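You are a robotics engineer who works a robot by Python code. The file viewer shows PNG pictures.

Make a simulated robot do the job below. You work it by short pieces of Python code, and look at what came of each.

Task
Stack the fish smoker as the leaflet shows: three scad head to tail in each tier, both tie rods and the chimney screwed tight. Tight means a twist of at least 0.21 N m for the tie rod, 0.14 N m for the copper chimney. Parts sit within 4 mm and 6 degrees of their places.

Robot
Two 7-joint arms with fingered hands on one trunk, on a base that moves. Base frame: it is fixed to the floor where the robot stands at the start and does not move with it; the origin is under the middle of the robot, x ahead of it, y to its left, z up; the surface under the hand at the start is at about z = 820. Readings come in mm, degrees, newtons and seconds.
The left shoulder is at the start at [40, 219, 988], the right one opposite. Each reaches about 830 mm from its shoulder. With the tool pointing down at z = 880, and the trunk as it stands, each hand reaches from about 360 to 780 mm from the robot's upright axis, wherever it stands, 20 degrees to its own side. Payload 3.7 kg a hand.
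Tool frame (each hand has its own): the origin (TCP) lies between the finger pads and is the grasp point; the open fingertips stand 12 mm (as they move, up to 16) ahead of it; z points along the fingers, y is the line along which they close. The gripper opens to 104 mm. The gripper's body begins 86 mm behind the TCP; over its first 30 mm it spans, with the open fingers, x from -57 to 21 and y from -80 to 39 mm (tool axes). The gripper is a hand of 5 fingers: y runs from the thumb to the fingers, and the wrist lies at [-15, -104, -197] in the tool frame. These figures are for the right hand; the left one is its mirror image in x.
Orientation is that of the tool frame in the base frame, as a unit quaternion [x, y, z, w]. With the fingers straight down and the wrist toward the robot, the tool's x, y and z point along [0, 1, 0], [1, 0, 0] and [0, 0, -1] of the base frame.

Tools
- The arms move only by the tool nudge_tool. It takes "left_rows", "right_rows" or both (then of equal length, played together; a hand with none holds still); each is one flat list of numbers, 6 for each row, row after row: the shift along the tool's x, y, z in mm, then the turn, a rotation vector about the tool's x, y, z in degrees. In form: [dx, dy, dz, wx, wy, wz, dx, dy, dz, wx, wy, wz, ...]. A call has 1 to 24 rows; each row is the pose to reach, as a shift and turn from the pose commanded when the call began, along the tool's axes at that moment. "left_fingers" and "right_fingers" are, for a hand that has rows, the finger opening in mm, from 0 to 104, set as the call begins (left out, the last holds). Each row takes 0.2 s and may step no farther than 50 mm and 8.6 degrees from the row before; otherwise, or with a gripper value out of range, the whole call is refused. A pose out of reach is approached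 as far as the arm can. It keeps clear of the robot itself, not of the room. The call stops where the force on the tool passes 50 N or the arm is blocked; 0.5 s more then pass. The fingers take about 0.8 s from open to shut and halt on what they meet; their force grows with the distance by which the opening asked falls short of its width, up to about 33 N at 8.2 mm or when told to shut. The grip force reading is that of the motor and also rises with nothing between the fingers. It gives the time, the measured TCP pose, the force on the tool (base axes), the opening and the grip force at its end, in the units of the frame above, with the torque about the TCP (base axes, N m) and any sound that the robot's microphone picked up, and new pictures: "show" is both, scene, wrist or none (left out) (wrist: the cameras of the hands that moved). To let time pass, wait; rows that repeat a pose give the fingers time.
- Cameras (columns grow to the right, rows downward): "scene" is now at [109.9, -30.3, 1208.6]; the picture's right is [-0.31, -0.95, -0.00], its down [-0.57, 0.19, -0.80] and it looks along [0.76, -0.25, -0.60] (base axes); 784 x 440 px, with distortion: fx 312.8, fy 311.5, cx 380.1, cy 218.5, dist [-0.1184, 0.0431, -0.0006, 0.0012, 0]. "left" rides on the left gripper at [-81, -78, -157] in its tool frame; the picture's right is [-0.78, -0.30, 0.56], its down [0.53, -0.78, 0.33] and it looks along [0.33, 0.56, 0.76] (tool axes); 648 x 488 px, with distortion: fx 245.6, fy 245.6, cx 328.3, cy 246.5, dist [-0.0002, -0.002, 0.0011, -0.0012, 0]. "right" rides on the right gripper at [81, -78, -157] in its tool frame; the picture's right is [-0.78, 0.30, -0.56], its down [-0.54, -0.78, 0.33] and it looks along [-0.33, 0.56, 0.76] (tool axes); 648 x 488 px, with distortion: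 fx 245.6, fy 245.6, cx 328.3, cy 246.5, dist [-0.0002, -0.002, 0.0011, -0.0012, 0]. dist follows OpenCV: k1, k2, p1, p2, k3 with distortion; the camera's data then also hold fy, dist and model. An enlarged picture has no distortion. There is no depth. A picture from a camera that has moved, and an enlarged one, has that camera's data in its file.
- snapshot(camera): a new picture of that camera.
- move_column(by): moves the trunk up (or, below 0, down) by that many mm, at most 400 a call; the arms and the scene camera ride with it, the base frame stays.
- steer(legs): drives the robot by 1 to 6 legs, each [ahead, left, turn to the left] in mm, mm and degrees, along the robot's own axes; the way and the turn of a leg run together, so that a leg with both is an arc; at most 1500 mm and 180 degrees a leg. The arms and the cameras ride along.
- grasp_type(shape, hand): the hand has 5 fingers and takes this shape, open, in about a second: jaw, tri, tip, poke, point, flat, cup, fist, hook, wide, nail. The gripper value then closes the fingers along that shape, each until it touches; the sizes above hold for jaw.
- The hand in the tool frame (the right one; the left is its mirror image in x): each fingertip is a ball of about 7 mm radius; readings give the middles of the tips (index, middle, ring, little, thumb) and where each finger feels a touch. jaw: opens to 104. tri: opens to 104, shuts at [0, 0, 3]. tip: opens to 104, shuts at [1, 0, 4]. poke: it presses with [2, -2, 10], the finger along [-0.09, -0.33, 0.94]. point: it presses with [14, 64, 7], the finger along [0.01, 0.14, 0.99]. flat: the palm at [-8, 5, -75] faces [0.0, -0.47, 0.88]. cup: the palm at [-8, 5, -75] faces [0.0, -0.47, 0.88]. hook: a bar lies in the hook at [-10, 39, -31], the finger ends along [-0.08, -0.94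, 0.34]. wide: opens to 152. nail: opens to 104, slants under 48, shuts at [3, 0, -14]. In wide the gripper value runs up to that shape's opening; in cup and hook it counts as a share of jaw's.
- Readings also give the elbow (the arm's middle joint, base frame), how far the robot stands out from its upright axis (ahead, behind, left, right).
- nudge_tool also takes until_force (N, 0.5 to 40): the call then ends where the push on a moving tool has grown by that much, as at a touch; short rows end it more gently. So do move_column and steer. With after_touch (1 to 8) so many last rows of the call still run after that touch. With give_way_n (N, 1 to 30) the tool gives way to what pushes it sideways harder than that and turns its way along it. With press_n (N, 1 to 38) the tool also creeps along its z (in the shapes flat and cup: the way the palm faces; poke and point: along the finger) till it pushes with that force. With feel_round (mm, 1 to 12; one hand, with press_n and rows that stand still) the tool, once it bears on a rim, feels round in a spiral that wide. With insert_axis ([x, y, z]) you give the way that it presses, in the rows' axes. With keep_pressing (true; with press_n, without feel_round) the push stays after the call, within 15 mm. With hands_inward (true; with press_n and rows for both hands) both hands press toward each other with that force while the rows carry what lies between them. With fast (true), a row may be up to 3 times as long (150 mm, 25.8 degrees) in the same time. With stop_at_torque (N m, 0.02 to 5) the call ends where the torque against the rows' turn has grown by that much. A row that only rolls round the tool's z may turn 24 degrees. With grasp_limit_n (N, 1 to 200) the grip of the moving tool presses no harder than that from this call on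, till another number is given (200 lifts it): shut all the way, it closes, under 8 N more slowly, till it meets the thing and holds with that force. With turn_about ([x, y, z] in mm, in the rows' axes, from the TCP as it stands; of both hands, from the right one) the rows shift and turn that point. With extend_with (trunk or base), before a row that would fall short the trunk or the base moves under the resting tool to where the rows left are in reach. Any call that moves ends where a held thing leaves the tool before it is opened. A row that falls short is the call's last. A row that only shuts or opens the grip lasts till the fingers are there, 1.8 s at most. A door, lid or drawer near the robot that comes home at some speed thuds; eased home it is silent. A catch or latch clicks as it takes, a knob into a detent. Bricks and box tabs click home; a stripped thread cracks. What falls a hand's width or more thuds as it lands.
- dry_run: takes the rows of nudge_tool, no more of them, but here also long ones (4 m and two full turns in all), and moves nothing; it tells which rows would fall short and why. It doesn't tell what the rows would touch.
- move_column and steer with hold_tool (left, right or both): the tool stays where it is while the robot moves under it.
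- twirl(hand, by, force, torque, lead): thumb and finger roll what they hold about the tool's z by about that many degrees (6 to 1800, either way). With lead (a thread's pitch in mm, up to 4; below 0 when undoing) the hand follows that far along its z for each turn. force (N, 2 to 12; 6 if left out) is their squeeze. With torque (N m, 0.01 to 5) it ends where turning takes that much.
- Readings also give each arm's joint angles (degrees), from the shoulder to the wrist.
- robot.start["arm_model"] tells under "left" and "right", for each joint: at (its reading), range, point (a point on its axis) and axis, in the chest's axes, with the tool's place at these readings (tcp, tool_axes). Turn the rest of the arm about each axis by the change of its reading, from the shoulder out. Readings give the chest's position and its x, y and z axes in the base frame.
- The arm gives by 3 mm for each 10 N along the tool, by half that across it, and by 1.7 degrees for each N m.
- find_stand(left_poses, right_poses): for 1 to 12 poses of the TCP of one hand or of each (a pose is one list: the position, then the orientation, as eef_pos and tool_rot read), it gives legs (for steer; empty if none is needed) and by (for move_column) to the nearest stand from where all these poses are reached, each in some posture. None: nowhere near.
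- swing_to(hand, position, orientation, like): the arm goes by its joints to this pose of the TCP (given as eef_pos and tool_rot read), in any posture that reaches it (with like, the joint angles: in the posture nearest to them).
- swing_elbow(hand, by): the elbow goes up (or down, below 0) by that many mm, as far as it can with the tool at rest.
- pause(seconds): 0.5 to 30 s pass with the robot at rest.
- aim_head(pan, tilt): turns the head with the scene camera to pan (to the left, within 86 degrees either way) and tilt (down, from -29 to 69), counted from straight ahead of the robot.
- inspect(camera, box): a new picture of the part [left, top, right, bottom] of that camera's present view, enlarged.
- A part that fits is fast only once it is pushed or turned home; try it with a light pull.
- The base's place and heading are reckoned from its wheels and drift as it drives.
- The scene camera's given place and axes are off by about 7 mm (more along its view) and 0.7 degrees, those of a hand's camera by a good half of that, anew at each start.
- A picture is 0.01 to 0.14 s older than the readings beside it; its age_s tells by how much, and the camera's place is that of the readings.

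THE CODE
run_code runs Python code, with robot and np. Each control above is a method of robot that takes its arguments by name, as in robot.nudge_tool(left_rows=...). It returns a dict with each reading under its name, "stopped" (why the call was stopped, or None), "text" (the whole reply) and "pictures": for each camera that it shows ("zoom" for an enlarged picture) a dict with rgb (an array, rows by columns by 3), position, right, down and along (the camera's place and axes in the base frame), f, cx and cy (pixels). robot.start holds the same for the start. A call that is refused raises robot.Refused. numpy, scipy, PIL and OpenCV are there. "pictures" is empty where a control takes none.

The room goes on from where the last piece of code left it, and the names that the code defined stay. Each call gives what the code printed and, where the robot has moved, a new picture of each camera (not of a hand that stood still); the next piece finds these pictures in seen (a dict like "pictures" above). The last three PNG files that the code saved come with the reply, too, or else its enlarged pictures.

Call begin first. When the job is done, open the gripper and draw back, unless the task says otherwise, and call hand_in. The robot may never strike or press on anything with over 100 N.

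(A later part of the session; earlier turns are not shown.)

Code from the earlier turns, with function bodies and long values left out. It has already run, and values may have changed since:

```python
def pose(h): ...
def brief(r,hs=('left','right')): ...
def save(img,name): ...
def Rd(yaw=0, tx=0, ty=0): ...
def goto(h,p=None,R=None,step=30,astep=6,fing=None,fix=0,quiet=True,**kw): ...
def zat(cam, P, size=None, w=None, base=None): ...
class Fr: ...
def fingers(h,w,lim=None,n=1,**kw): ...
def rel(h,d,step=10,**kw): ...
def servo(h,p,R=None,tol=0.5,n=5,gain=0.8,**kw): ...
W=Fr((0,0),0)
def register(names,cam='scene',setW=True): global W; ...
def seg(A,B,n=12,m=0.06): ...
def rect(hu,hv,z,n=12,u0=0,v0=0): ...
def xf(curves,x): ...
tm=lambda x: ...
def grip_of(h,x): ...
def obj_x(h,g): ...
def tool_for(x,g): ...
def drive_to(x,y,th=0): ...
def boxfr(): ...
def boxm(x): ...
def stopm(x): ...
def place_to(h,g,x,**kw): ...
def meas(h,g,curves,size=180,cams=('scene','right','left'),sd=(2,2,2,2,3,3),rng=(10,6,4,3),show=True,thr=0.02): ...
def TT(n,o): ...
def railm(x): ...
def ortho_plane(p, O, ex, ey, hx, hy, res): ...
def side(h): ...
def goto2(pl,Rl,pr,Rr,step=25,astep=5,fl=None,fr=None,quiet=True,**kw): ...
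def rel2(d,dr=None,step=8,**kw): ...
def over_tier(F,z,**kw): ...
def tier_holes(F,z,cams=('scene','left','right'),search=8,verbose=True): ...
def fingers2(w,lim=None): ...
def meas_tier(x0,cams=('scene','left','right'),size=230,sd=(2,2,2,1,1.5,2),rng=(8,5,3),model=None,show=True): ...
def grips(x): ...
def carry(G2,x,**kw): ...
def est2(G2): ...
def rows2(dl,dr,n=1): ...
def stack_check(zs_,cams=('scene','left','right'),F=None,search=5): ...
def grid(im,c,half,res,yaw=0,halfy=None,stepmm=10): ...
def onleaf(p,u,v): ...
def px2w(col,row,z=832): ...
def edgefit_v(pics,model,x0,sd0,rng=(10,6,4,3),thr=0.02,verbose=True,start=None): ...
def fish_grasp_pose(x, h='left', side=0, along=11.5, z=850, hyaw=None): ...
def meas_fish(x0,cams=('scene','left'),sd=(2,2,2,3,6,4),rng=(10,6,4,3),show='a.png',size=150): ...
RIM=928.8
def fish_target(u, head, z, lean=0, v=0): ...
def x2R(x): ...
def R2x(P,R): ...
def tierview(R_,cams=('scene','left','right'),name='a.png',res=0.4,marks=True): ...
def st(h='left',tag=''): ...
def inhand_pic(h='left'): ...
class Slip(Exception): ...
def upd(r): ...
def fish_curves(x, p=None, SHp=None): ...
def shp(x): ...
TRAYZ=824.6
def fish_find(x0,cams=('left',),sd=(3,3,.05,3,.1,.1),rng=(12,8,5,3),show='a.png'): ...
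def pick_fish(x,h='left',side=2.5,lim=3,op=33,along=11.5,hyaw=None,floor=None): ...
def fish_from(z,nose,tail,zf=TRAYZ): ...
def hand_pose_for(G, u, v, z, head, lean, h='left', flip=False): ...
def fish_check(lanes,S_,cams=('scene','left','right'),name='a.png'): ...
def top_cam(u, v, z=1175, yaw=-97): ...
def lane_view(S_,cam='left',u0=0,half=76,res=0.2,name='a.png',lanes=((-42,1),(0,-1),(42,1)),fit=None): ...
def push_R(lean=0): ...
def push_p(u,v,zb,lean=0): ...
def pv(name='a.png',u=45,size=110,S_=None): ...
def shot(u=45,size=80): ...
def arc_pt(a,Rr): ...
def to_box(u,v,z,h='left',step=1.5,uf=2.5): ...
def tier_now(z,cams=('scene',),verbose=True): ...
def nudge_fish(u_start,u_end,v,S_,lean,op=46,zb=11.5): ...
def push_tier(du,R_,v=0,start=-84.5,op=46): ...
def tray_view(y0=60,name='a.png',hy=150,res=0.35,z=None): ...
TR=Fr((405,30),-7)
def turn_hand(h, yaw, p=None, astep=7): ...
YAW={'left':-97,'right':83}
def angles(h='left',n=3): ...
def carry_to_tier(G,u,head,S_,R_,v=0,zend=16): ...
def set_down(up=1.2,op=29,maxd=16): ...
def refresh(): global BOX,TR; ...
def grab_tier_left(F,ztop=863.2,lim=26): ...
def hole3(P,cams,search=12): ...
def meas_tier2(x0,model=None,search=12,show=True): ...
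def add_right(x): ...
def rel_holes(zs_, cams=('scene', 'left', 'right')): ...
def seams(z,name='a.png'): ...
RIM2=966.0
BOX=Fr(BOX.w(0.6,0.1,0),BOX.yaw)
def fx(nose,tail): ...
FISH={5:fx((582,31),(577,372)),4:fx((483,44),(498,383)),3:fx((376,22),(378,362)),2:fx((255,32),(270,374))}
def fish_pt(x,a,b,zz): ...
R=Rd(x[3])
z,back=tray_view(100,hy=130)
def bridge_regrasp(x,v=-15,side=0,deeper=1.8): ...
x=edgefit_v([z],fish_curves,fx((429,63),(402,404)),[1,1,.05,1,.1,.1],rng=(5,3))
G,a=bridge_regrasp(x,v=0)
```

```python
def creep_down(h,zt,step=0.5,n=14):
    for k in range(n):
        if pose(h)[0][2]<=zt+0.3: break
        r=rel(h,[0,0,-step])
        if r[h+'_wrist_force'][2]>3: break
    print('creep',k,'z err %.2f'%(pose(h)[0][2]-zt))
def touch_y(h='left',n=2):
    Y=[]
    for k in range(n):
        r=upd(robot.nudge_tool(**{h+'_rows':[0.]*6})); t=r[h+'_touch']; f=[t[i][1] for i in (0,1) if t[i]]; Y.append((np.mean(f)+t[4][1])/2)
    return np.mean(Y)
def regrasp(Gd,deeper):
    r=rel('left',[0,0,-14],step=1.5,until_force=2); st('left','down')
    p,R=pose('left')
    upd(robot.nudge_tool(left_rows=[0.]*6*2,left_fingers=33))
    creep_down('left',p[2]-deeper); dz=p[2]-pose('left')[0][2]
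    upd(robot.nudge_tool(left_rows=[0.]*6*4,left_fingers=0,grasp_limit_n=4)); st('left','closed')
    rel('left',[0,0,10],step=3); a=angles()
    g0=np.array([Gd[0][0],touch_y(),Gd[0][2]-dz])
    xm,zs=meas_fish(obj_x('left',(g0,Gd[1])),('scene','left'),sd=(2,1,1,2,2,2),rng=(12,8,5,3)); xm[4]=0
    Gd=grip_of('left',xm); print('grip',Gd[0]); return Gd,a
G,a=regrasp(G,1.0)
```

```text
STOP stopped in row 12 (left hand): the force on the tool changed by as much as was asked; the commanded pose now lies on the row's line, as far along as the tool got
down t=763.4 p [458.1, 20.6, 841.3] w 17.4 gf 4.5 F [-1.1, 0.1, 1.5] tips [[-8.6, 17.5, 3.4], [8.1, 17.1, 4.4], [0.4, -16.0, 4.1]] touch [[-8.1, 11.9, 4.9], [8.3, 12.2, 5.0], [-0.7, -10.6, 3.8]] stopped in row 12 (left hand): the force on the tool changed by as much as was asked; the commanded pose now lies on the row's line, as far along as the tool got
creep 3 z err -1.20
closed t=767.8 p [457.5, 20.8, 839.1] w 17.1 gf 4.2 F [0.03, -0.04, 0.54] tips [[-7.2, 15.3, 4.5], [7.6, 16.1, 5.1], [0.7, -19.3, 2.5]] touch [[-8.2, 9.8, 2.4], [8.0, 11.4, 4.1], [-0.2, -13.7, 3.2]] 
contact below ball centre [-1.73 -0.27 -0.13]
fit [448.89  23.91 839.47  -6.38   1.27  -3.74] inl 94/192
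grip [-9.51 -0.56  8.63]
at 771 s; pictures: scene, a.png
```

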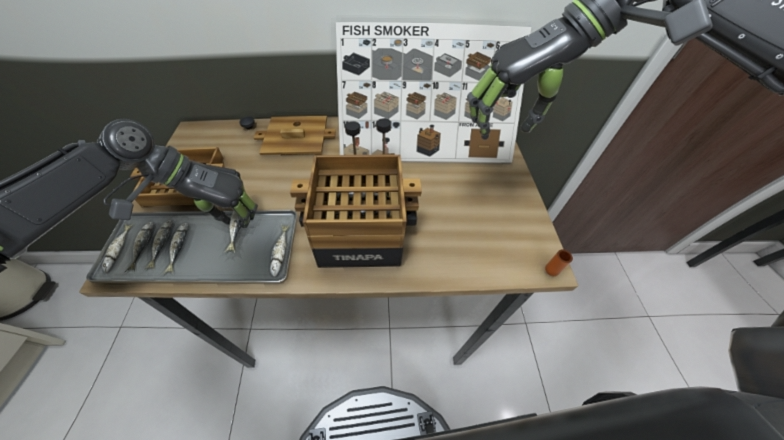

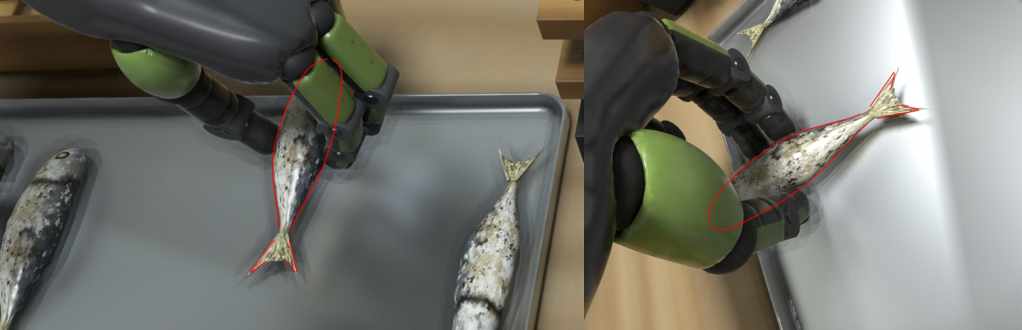

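```python
import inspect as _insp
print(brief() if callable(globals().get('brief')) else '')
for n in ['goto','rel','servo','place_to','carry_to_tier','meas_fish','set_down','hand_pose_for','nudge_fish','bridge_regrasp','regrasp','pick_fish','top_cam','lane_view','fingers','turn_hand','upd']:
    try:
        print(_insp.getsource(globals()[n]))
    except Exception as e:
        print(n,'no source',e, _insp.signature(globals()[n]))
print(G)
```

```text
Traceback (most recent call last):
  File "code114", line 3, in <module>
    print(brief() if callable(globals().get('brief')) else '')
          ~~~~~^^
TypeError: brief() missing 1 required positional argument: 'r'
at 771 s; pictures: none, as the robot has not moved
```

```python
import inspect as _insp
place_to('left',G,[*TR.w(8,-15,TRAYZ+12),-7,0,0],step=8); st()
for yw in (23,53,83):
    place_to('left',G,[*TR.w(8,-15,TRAYZ+14),yw,0,0],astep=4); st()
a=angles()
xm,zs=meas_fish(obj_x('left',G),('scene','left'),sd=(2,2,1,2,2,2),rng=(8,5,3)); print(xm, obj_x('left',G))
```

```text
t=772.5 p [421.6, 10.4, 844.4] w 17.0 gf 3.9 F [-0.2, 0.5, 0.0] tips [[-7.2, 15.3, 4.5], [7.6, 16.1, 5.1], [-1.3, -18.7, 3.7]] touch [[-8.5, 10.4, 2.8], [7.6, 10.9, 4.4], [0.4, -12.0, 3.1]] 
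 t=774.9 p [420.7, 16.4, 848.8] w 17.0 gf 3.9 F [0.7, -0.2, -0.2] tips [[-7.2, 15.3, 4.5], [7.6, 16.1, 5.1], [-1.3, -18.7, 3.7]] touch [[-8.9, 9.5, 3.6], [7.6, 11.1, 4.9], [0.0, -13.5, 3.1]] 
 t=777.2 p [417.6, 22.0, 846.0] w 17.0 gf 4.6 F [-0.2, -0.1, -0.4] tips [[-7.2, 15.3, 4.5], [7.6, 16.1, 5.1], [-1.3, -18.7, 3.7]] touch [[-7.4, 9.4, 2.9], [7.5, 10.8, 4.9], [0.0, -12.6, 3.1]] 
 t=779.7 p [413.2, 22.3, 849.5] w 18.6 gf 3.6 F [0.7, -0.5, 0.4] tips [[-9.1, 16.0, 3.8], [9.0, 15.6, 4.3], [-1.3, -18.7, 3.7]] touch [[-9.1, 9.8, 3.0], [8.0, 10.2, 4.1], [-0.9, -13.1, 2.9]] 
contact below ball centre [-0.9  -0.03 -0.9 ]
fit [410.24  13.44 840.79  82.92   0.28   0.23] inl 82/192
[410.24  13.44 840.79  82.92   0.28   0.23] [411.45  13.46 840.48  83.07  -0.12   0.25]
at 781 s; pictures: scene, left, a.png
```

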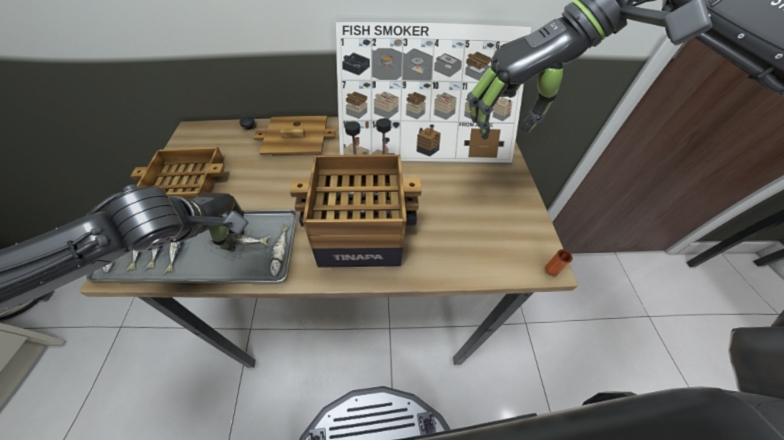

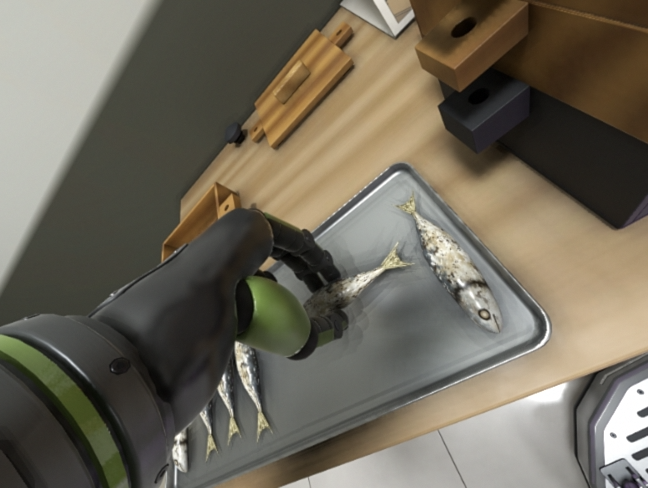

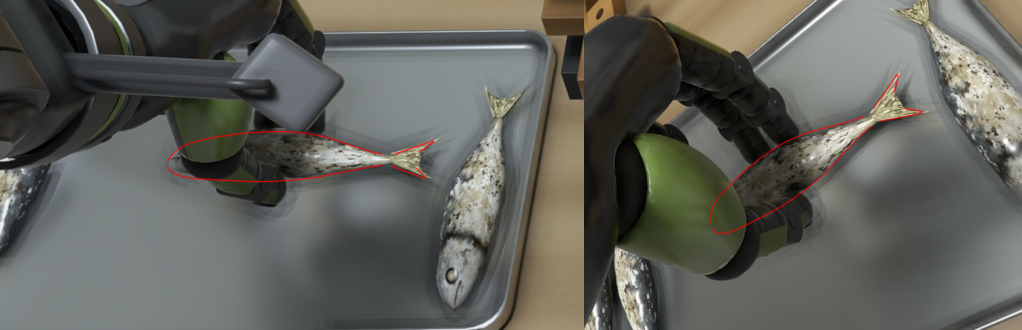

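```python
xm[4]=0; G=grip_of('left',xm); print(G[0])
S2=RIM2-36.5
carry_to_tier(G,30,1,S2,RIM2,zend=20)
a=angles()
xm,zs=meas_fish(obj_x('left',G),('scene','left','right'),sd=(2,2,1.5,2,2,2),rng=(8,5,3)); print(BOX.l(xm[:3]),xm[3:], BOX.l(obj_x('left',G)[:3]))
```

```text
[-9.71 -1.75  8.29]
left at [ 440.3 -218.6  985.1] err [-1.7  -4.25 -2.9 ] ang 0.26 q [82.0, 15.5, -74.1, 104.3, 48.5, -97.1, 70.1] F [0.5, -0.3, 0.3]
 t=788.2 p [440.3, -218.6, 985.1] w 19.0 gf 4.0 F [0.5, -0.3, 0.3] tips [[-9.1, 16.0, 3.8], [8.4, 15.7, 3.6], [-1.3, -18.7, 3.7]] touch [[-8.9, 9.6, 2.8], [7.8, 10.0, 4.6], [-0.4, -12.7, 3.3]] 
 t=789.8 p [441.7, -211.9, 959.1] w 19.4 gf 3.6 F [-1.0, -0.3, 0.6] tips [[-9.1, 16.0, 3.8], [8.4, 15.7, 3.6], [0.0, -19.3, 3.5]] touch [[-8.5, 10.7, 3.0], [7.6, 10.2, 4.7], [0.2, -13.3, 2.9]] 
contact below ball centre [-0.93  1.   -0.6 ]
fit [ 439.64 -219.95  950.07   82.59    1.13    0.73] inl 138/288
[ 30.41   3.8  950.07] [82.59  1.13  0.73] [ 29.54   2.7  950.46]
at 791 s; pictures: scene, left, a.png
```

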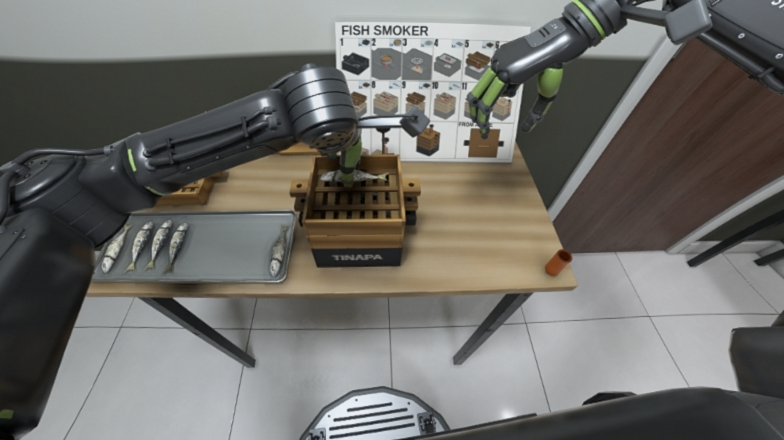

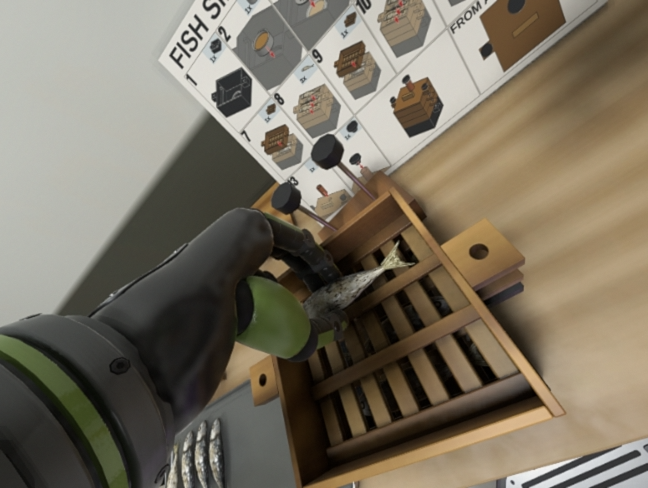

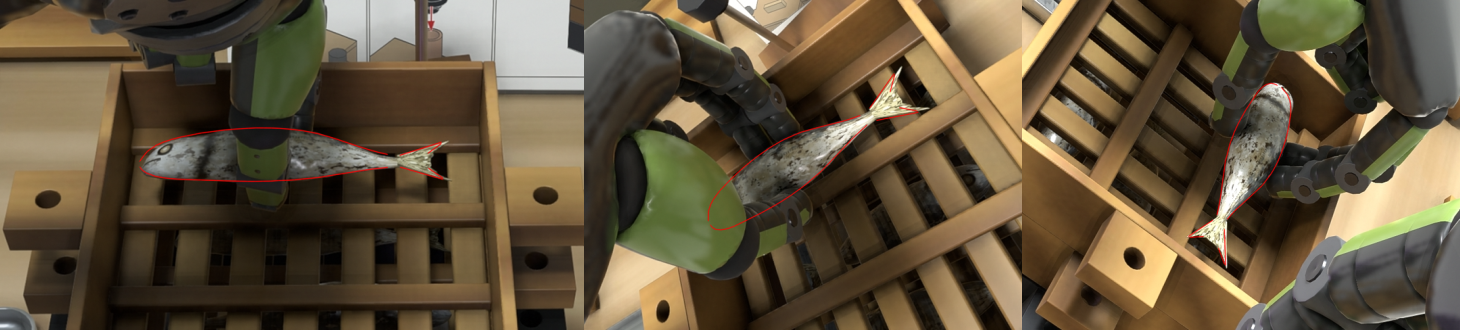

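```python
xm[4]=0; G=grip_of('left',xm); print(G[0])
p,R=hand_pose_for(G,32,0,S2+18,1,-20); goto('left',p,R,step=4,astep=3,until_force=3); st()
p,R=hand_pose_for(G,40.5,0,S2+14,1,-20); servo('left',p,R,tol=0.7,n=4,until_force=2.5); st()
xm,zs=meas_fish(obj_x('left',G),('scene','left','right'),sd=(2,2,1.5,2,2,2),rng=(8,5,3)); print(BOX.l(xm[:3]),xm[3:], BOX.l(obj_x('left',G)[:3]))
```

```text
[-8.6  -0.92  8.73]
 t=793.0 p [441.0, -214.7, 955.8] w 18.5 gf 3.6 F [-1.1, -0.7, -0.5] tips [[-9.1, 16.0, 3.8], [8.4, 15.7, 3.6], [-1.1, -18.8, 2.8]] touch [[-9.0, 9.7, 2.9], [7.6, 9.7, 4.7], [-0.3, -14.2, 3.6]] 
left servo n=3 err [ 0.21  0.45 -0.51] ang 0.35
 t=795.9 p [448.4, -215.7, 951.5] w 18.6 gf 3.7 F [-2.3, 1.2, 3.0] tips [[-9.1, 16.0, 3.8], [8.4, 15.7, 3.6], [-0.5, -19.6, 3.5]] touch [[-7.9, 9.1, 2.7], [8.1, 9.7, 5.3], [0.6, -14.3, 2.6]] 
fit [ 449.62 -224.54  943.64   82.97  -19.67    3.44] inl 113/288
[ 40.87   0.46 943.64] [ 82.97 -19.67   3.44] [ 40.58   0.47 942.98]
at 796 s; pictures: scene, left, a.png
```

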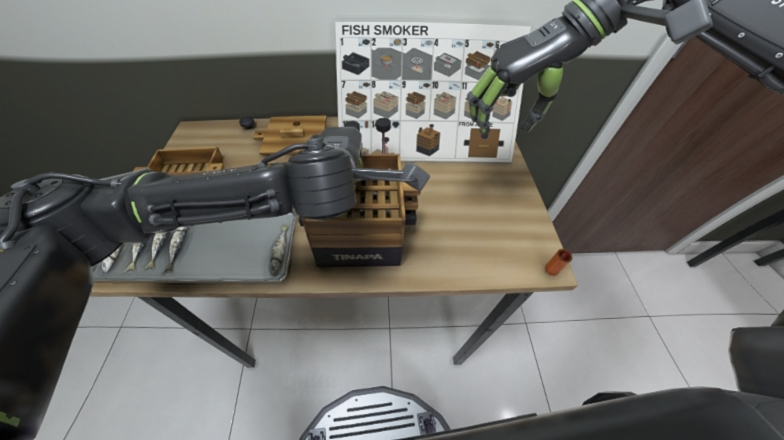

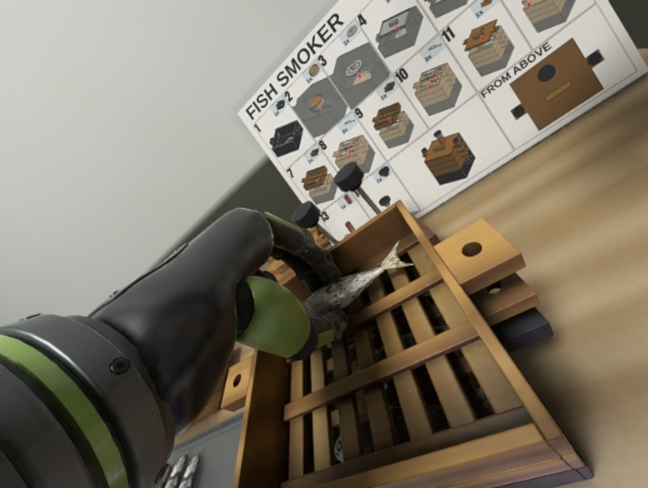

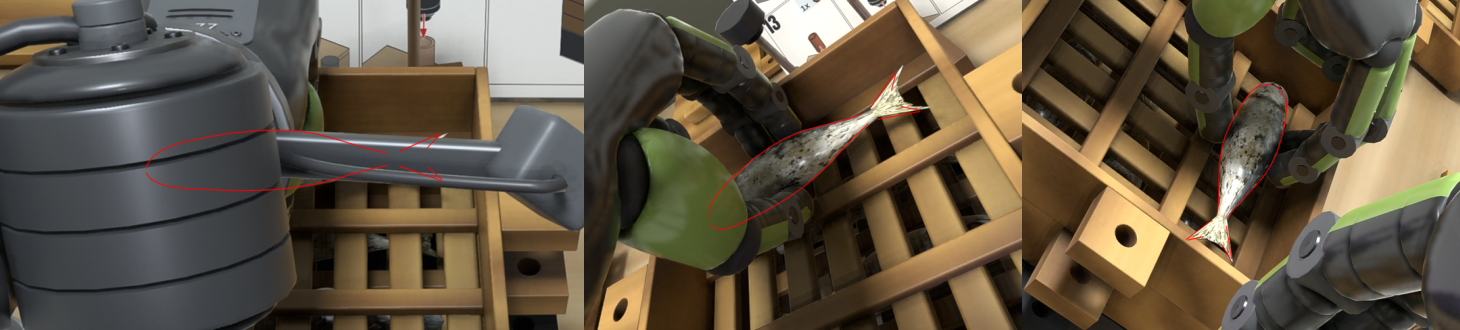

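```python
upd(robot.pause(seconds=0.6)); st()
rel('left',[0,0,2],step=2); upd(robot.pause(seconds=0.6)); st()
print(BOX.l(obj_x('left',G)[:3]), obj_x('left',G)[3:])
z=zat('right',BOX.w(40,0,S2+12),90); save(z['rgb'],'a.png')
```

```text
t=796.5 p [448.3, -215.7, 951.4] w 18.6 gf 4.1 F [-2.1, 0.94, 3.04] tips [[-9.1, 16.0, 3.8], [8.4, 15.7, 3.6], [-0.5, -19.6, 3.5]] touch [[-8.1, 10.2, 2.8], [8.1, 10.5, 4.6], [0.6, -14.0, 4.0]] 
 t=797.5 p [448.0, -216.7, 953.3] w 18.7 gf 4.5 F [-2.25, 1.25, 1.55] tips [[-9.1, 16.0, 3.8], [8.4, 15.7, 3.6], [-1.0, -18.9, 3.2]] touch [[-9.1, 9.9, 2.6], [8.3, 9.9, 4.7], [-0.9, -14.5, 3.2]] 
[ 40.28  -0.58 944.77] [ 83.13 -19.62   3.09]
at 797 s; pictures: scene, a.png
```

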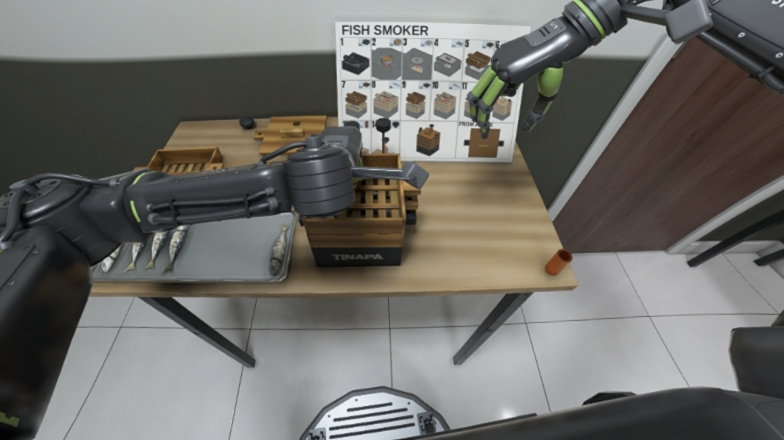

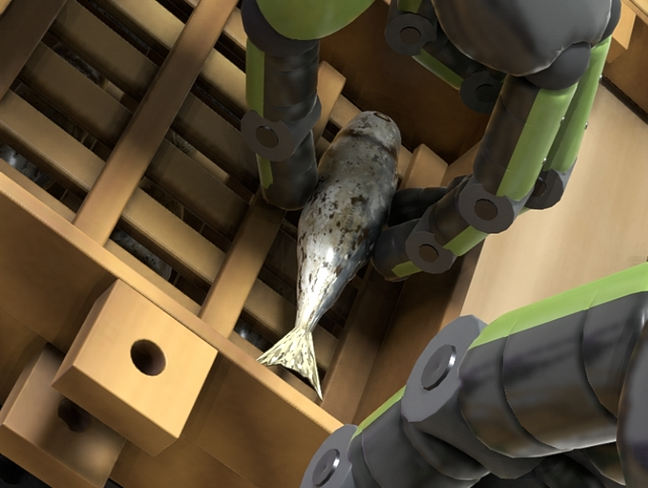

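```python
rel('left',BOX.R.apply([-3,0,1.5]),step=2); upd(robot.pause(seconds=0.6)); st()
print(BOX.l(obj_x('left',G)[:3]), obj_x('left',G)[3:])
z=zat('right',BOX.w(55,0,S2+30),70); z2=zat('left',BOX.w(55,0,S2+30),70); save(np.hstack([z['rgb'],z2['rgb']]),'a.png')
```

```text
t=799.0 p [446.7, -216.8, 954.3] w 18.8 gf 4.1 F [0.11, -0.28, -0.52] tips [[-9.1, 16.0, 3.8], [8.4, 15.7, 3.6], [-1.0, -18.9, 3.2]] touch [[-8.0, 10.6, 2.6], [8.0, 9.3, 5.0], [0.4, -12.2, 2.8]] 
[ 38.98  -0.86 945.79] [ 83.14 -19.47   3.26]
at 799 s; pictures: scene, a.png
```

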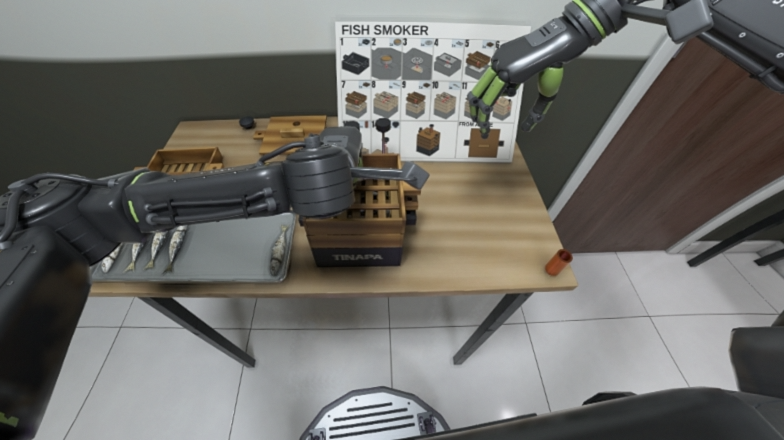

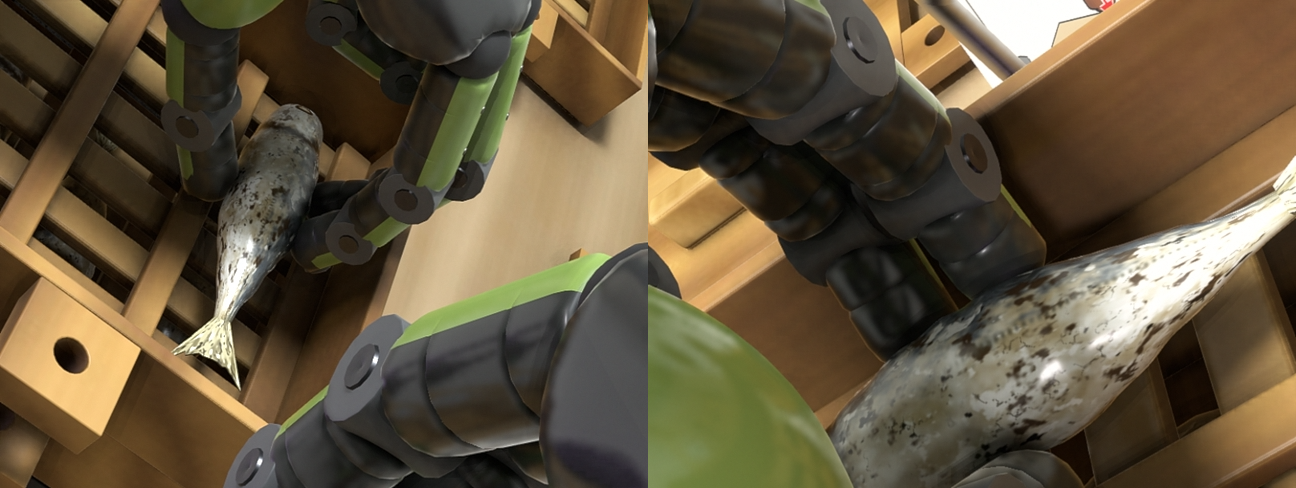

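```python
p,R=hand_pose_for(G,37.5,0,S2+18,1,-29); goto('left',p,R,step=3,astep=3,until_force=3); st()
p,R=hand_pose_for(G,39,0,S2+17.5,1,-29); servo('left',p,R,tol=0.6,n=4,until_force=2.5); upd(robot.pause(seconds=0.5)); st()
print(BOX.l(obj_x('left',G)[:3])-[0,0,S2])
r=rel('left',[0,0,-6],step=1.0,until_force=1.5); upd(robot.pause(seconds=0.5)); st('left','down')
print(BOX.l(obj_x('left',G)[:3])-[0,0,S2])
z=zat('right',BOX.w(45,0,S2+20),90); z2=zat('left',BOX.w(45,0,S2+20),90); save(np.hstack([z['rgb'],z2['rgb']]),'a.png')
```

```text
t=800.7 p [442.2, -214.7, 954.9] w 18.8 gf 4.1 F [0.7, -0.4, -0.6] tips [[-9.1, 16.0, 3.8], [8.4, 15.7, 3.6], [-1.0, -18.9, 3.2]] touch [[-9.0, 9.9, 2.7], [8.0, 10.0, 5.1], [0.0, -13.5, 3.0]] 
left servo n=3 err [1.87 0.32 0.42] ang 0.19
 t=803.5 p [447.4, -215.5, 955.9] w 17.8 gf 4.2 F [0.11, -0.28, -0.52] tips [[-8.8, 15.3, 3.7], [8.4, 15.7, 3.6], [-0.4, -18.8, 3.0]] touch [[-9.5, 10.3, 3.3], [7.3, 9.6, 5.2], [-0.1, -14.3, 2.3]] 
[41.    0.57 18.32]
STOP stopped in row 4 (left hand): the force on the tool changed by as much as was asked; the commanded pose now lies on the row's line, as far along as the tool got
down t=805.2 p [446.2, -214.0, 954.5] w 17.8 gf 3.9 F [-0.34, -0.35, 0.18] tips [[-9.7, 16.2, 3.9], [8.4, 15.7, 3.6], [-0.4, -18.8, 3.0]] touch [[-8.9, 9.9, 2.8], [9.2, 10.2, 4.9], [-0.6, -14.2, 4.2]] 
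[39.64  1.93 16.91]
at 805 s; pictures: scene, left, a.png
```

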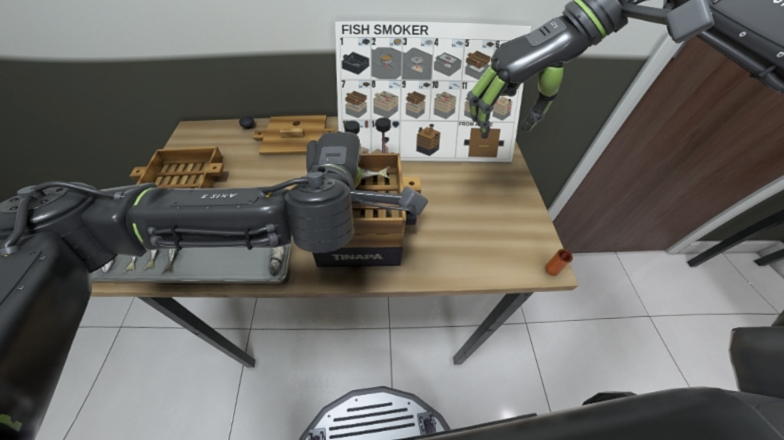

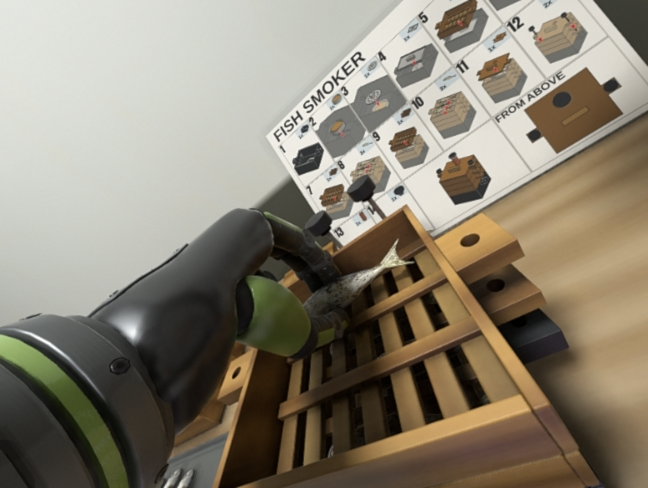

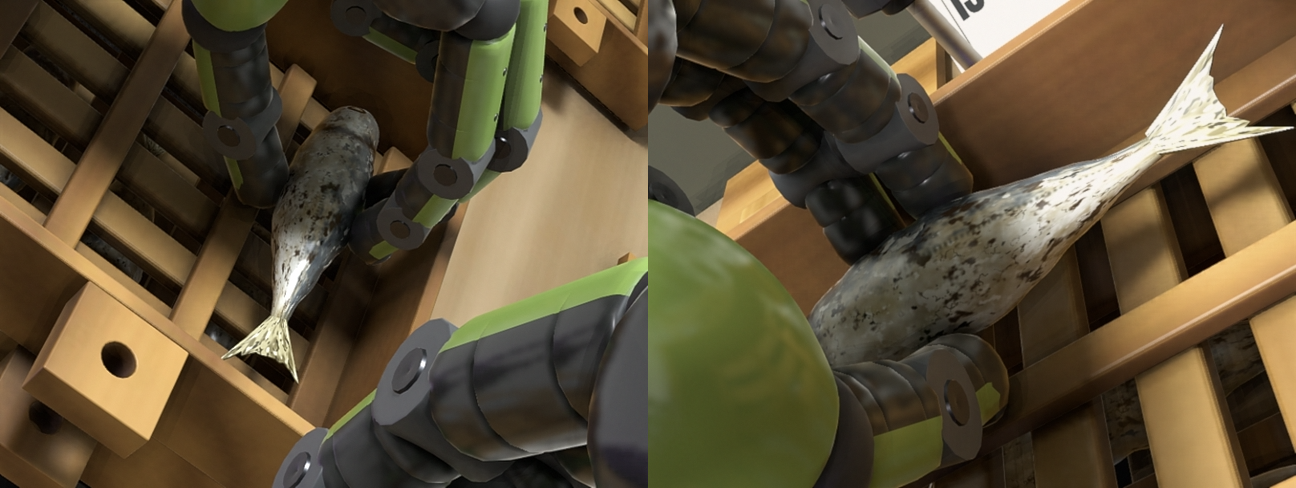

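```python
p,R=hand_pose_for(G,39.3,0,S2+17.8,1,-29); servo('left',p,R,tol=0.7,n=5,until_force=2.5); upd(robot.pause(seconds=0.5)); st()
print(BOX.l(obj_x('left',G)[:3])-[0,0,S2])
upd(robot.nudge_tool(left_rows=[0.]*6*3,left_fingers=27.5)); st()
p,R=pose('left'); goto('left',p-R.apply([0,0,25]),R,step=5,until_force=3); st()
z=zat('right',BOX.w(42,0,S2+5),130); save(z['rgb'],'b.png')
rel('left',[0,0,50],step=15)
top_cam(-5,45,z=1205)
z,im=lane_view(S2,res=0.25,lanes=((42,1),))
```

```text
left at [ 446. -213.  954.] err [ 0.18  2.91 -1.46] ang 0.59 q [74.9, 20.8, -89.1, 120.5, 8.8, -93.8, 88.1] F [0.3, -0.9, 0.3]
left servo n=4 err [-1.43 -0.34 -0.18] ang 0.38
 t=808.8 p [444.6, -216.0, 955.0] w 17.7 gf 3.8 F [0.2, 0.05, -0.1] tips [[-9.7, 16.2, 3.9], [8.4, 15.7, 3.6], [-0.4, -18.8, 3.0]] touch [[-9.6, 10.4, 3.0], [9.1, 9.5, 4.8], [0.0, -14.2, 2.8]] 
[38.31 -0.23 17.39]
 t=810.2 p [444.7, -215.3, 956.2] w 25.6 gf 0.0 F [0.51, 0.27, 1.26] tips [[-9.7, 19.7, 4.3], [7.6, 21.0, 5.3], [-1.1, -23.0, 2.8]] touch [None, None, [-4.5, -25.4, 11.8]] 
 t=812.1 p [432.7, -216.0, 976.1] w 27.1 gf 0.1 F [0.7, 0.0, 0.8] tips [[-9.7, 19.7, 4.3], [7.6, 20.7, 3.9], [-0.5, -21.9, 2.7]] touch None
at 818 s; pictures: scene, left, b.png, a.png
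```

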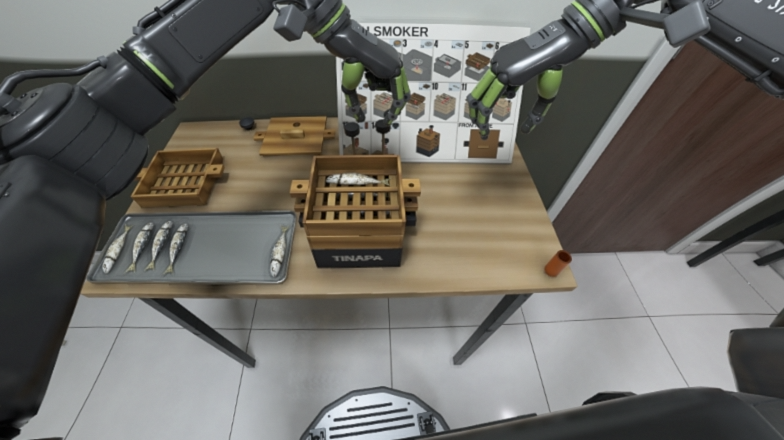

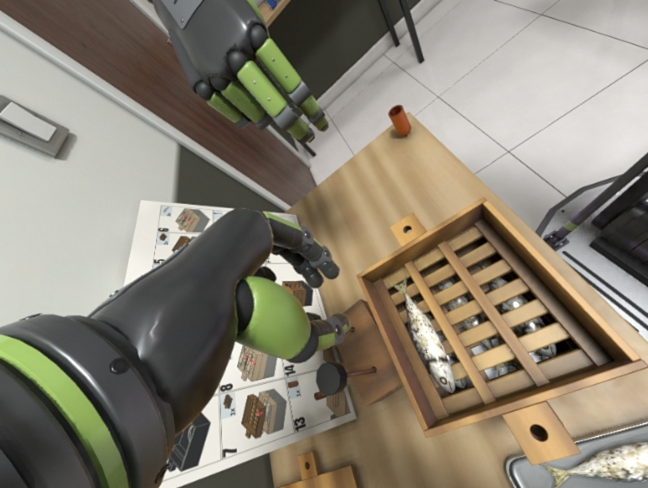

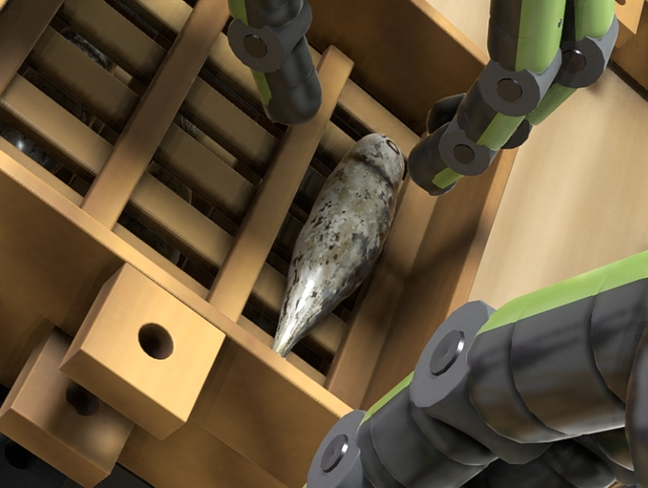

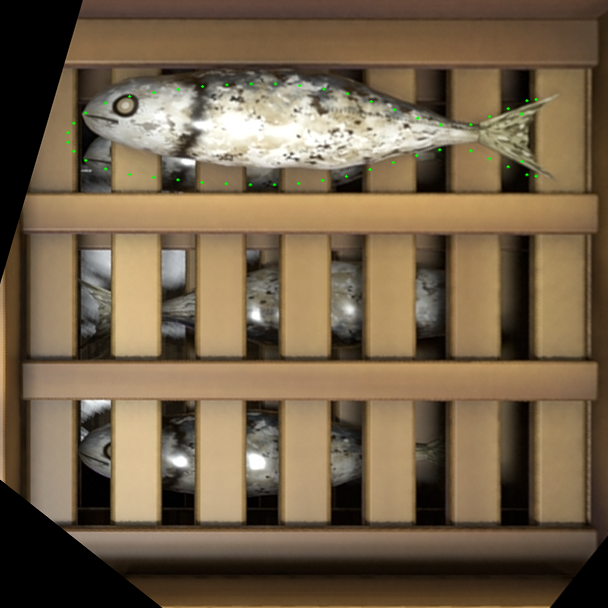

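```python
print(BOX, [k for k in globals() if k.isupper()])
tier_now(RIM2,cams=('scene',)); tier_now(RIM2,cams=('left',))
top_cam(-75,110,z=1205)
rel_holes([RIM2,RIM,891.5],cams=('scene','left'))
z=zat('left',BOX.w(0,91.8,RIM),130); z2=zat('scene',BOX.w(0,0,RIM),130); save(np.hstack([z['rgb'][:440],z2['rgb']]),'a.png')
```

```text
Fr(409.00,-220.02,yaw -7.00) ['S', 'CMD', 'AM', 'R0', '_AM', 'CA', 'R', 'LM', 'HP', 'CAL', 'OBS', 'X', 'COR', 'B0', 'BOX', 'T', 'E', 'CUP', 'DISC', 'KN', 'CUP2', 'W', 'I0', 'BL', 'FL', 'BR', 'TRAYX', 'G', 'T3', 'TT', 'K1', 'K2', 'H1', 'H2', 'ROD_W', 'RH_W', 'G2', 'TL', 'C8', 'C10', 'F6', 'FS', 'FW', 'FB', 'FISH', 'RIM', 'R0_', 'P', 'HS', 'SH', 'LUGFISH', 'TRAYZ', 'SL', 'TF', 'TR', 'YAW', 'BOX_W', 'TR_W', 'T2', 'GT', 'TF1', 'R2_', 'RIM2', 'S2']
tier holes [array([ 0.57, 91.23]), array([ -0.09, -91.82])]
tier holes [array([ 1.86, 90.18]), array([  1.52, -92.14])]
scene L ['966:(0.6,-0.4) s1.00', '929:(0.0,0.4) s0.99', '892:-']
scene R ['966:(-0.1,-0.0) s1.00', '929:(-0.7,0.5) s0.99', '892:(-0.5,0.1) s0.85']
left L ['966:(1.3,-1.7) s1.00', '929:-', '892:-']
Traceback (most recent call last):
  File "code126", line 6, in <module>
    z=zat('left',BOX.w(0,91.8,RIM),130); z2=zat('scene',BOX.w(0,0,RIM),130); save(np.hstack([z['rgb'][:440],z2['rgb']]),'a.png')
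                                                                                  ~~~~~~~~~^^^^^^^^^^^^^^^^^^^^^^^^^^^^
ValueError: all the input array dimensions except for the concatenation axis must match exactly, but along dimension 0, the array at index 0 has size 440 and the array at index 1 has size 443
at 820 s; pictures: scene, left, 1484_zoom.png, 1486_zoom.png, 1488_zoom.png
```

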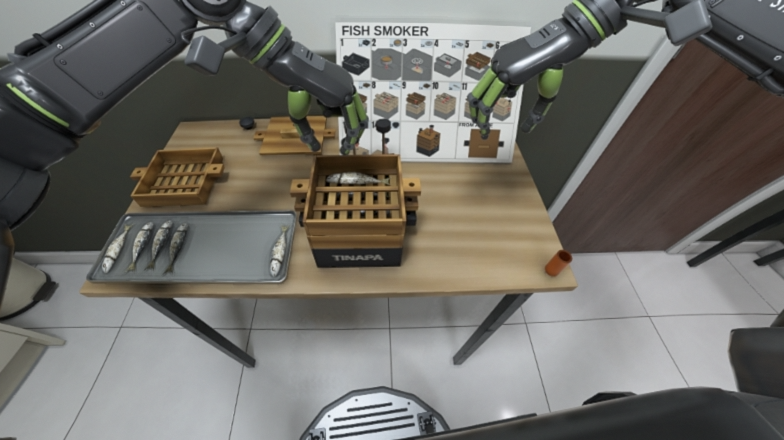

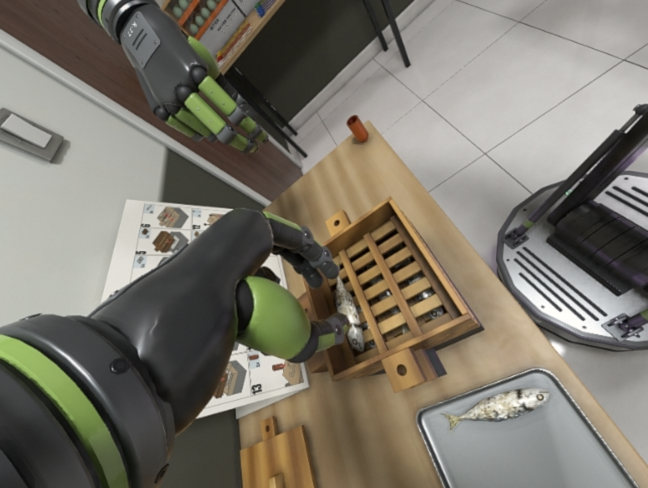

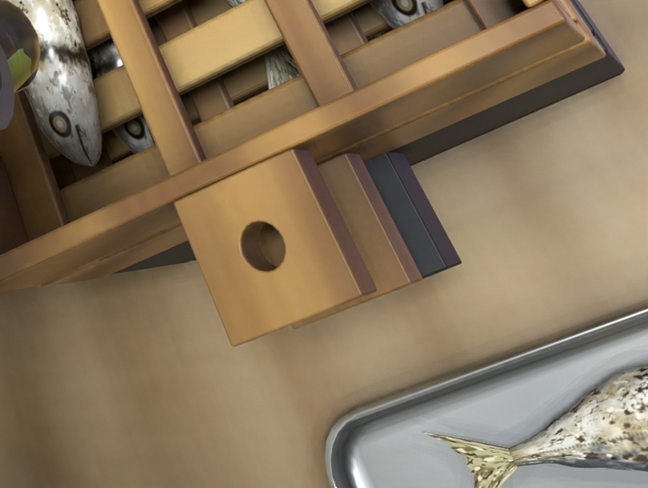

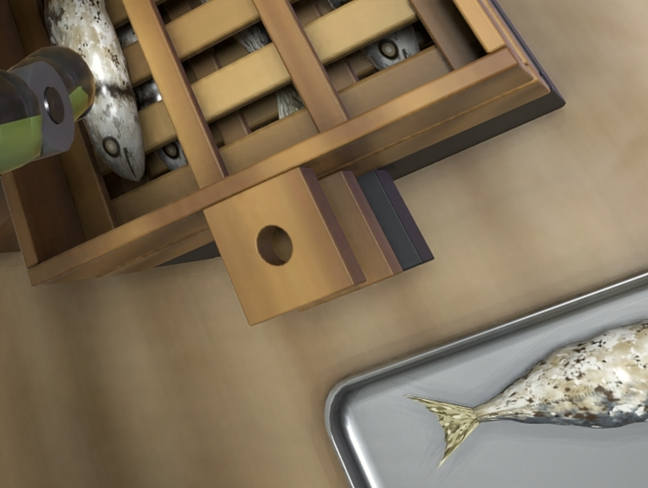

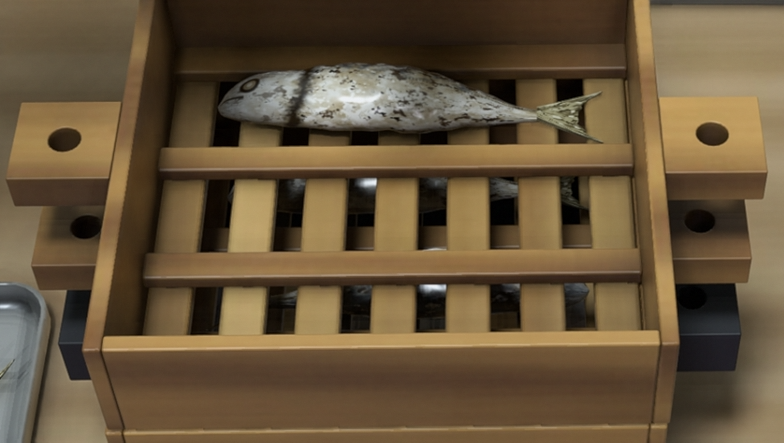

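```python
upd(robot.grasp_type(shape='tip',hand='left'))
def fish_in_tier(u,v,S_,head=1,cams=('scene','left','right'),show='a.png',yaw=0):
    x,zs=meas_fish(np.array([*BOX.w(u,v,S_),BOX.yaw+90*head+yaw,0,0]),cams,sd=(2,2,.3,2,.3,.3),rng=(8,5,3),show=show)
    l=BOX.l(x[:3]); print('fish u %.1f v %.1f dz %.1f dyaw %.1f'%(l[0],l[1],l[2]-S_,(x[3]-BOX.yaw-90*head+180)%360-180)); return x
R=push_R(0)
goto('left',BOX.w(44,9,S2+70),R,fing=20); st()
servo('left',BOX.w(44,9,S2+35),R,tol=0.7,n=4,until_force=2.5); st()
x0=fish_in_tier(44,-3,S2,yaw=-2)
```

```text
t=822.8 p [454.2, -217.1, 1001.2] w 25.0 gf 4.4 F [-0.1, -0.3, -0.4] tips [[0.0, 13.7, 3.6], [9.3, -4.6, -49.5], [-0.8, -19.3, 2.3]] touch None 
left servo n=3 err [-0.67 -0.76  0.1 ] ang 0.26
 t=826.8 p [453.1, -217.2, 964.6] w 21.1 gf 0.0 F [1.0, 0.2, -0.6] tips [[0.0, 17.2, 3.6], [8.7, -4.4, -46.8], [0.7, -18.1, 2.7]] touch None 
fit [ 451.92 -228.61  929.57   79.79    0.01    0.  ] inl 128/288
fish u 43.6 v -3.3 dz 0.1 dyaw -3.2
at 827 s; pictures: scene, left, a.png
```

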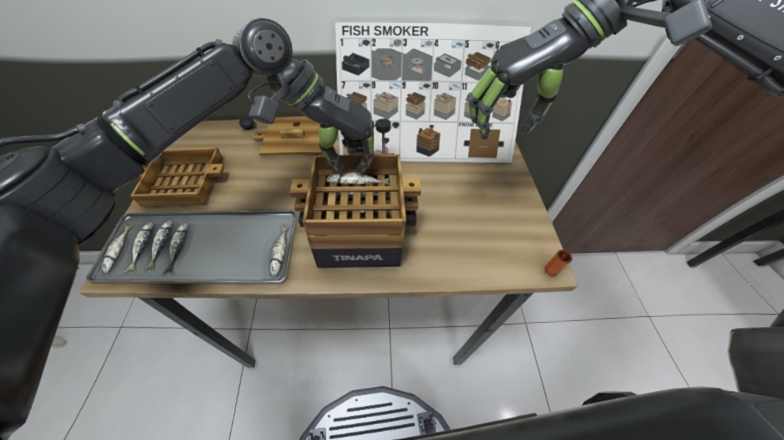

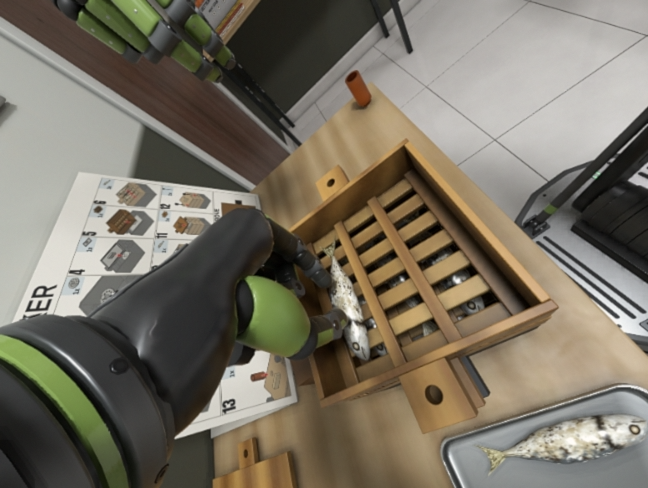

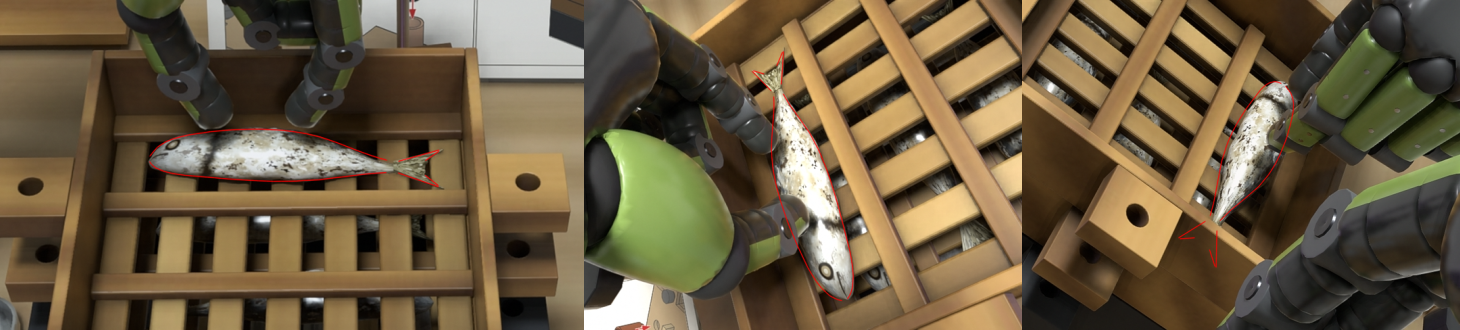

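```python
r=rel('left',[0,0,-12],step=1.5,until_force=1.8); upd(robot.pause(seconds=0.5)); st('left','down'); print(BOX.l(pose('left')[0])-[0,0,S2])
x1=fish_in_tier(43.6,-3.3,S2,yaw=-3)
```

```text
STOP stopped in row 11 (left hand): the force on the tool changed by as much as was asked; the commanded pose now lies on the row's line, as far along as the tool got
down t=830.1 p [454.1, -216.5, 952.9] w 18.5 gf 0.1 F [-0.04, 0.28, 1.98] tips [[0.0, 17.2, 3.6], [8.7, -4.4, -46.8], [0.2, -17.2, 4.1]] touch [None, None, [2.1, -20.1, 12.0]] 
[44.34  8.98 23.4 ]
fit [ 452.69 -228.82  929.33   79.9     0.02   -0.09] inl 134/288
fish u 44.4 v -3.4 dz -0.2 dyaw -3.1
at 830 s; pictures: scene, left, a.png
```

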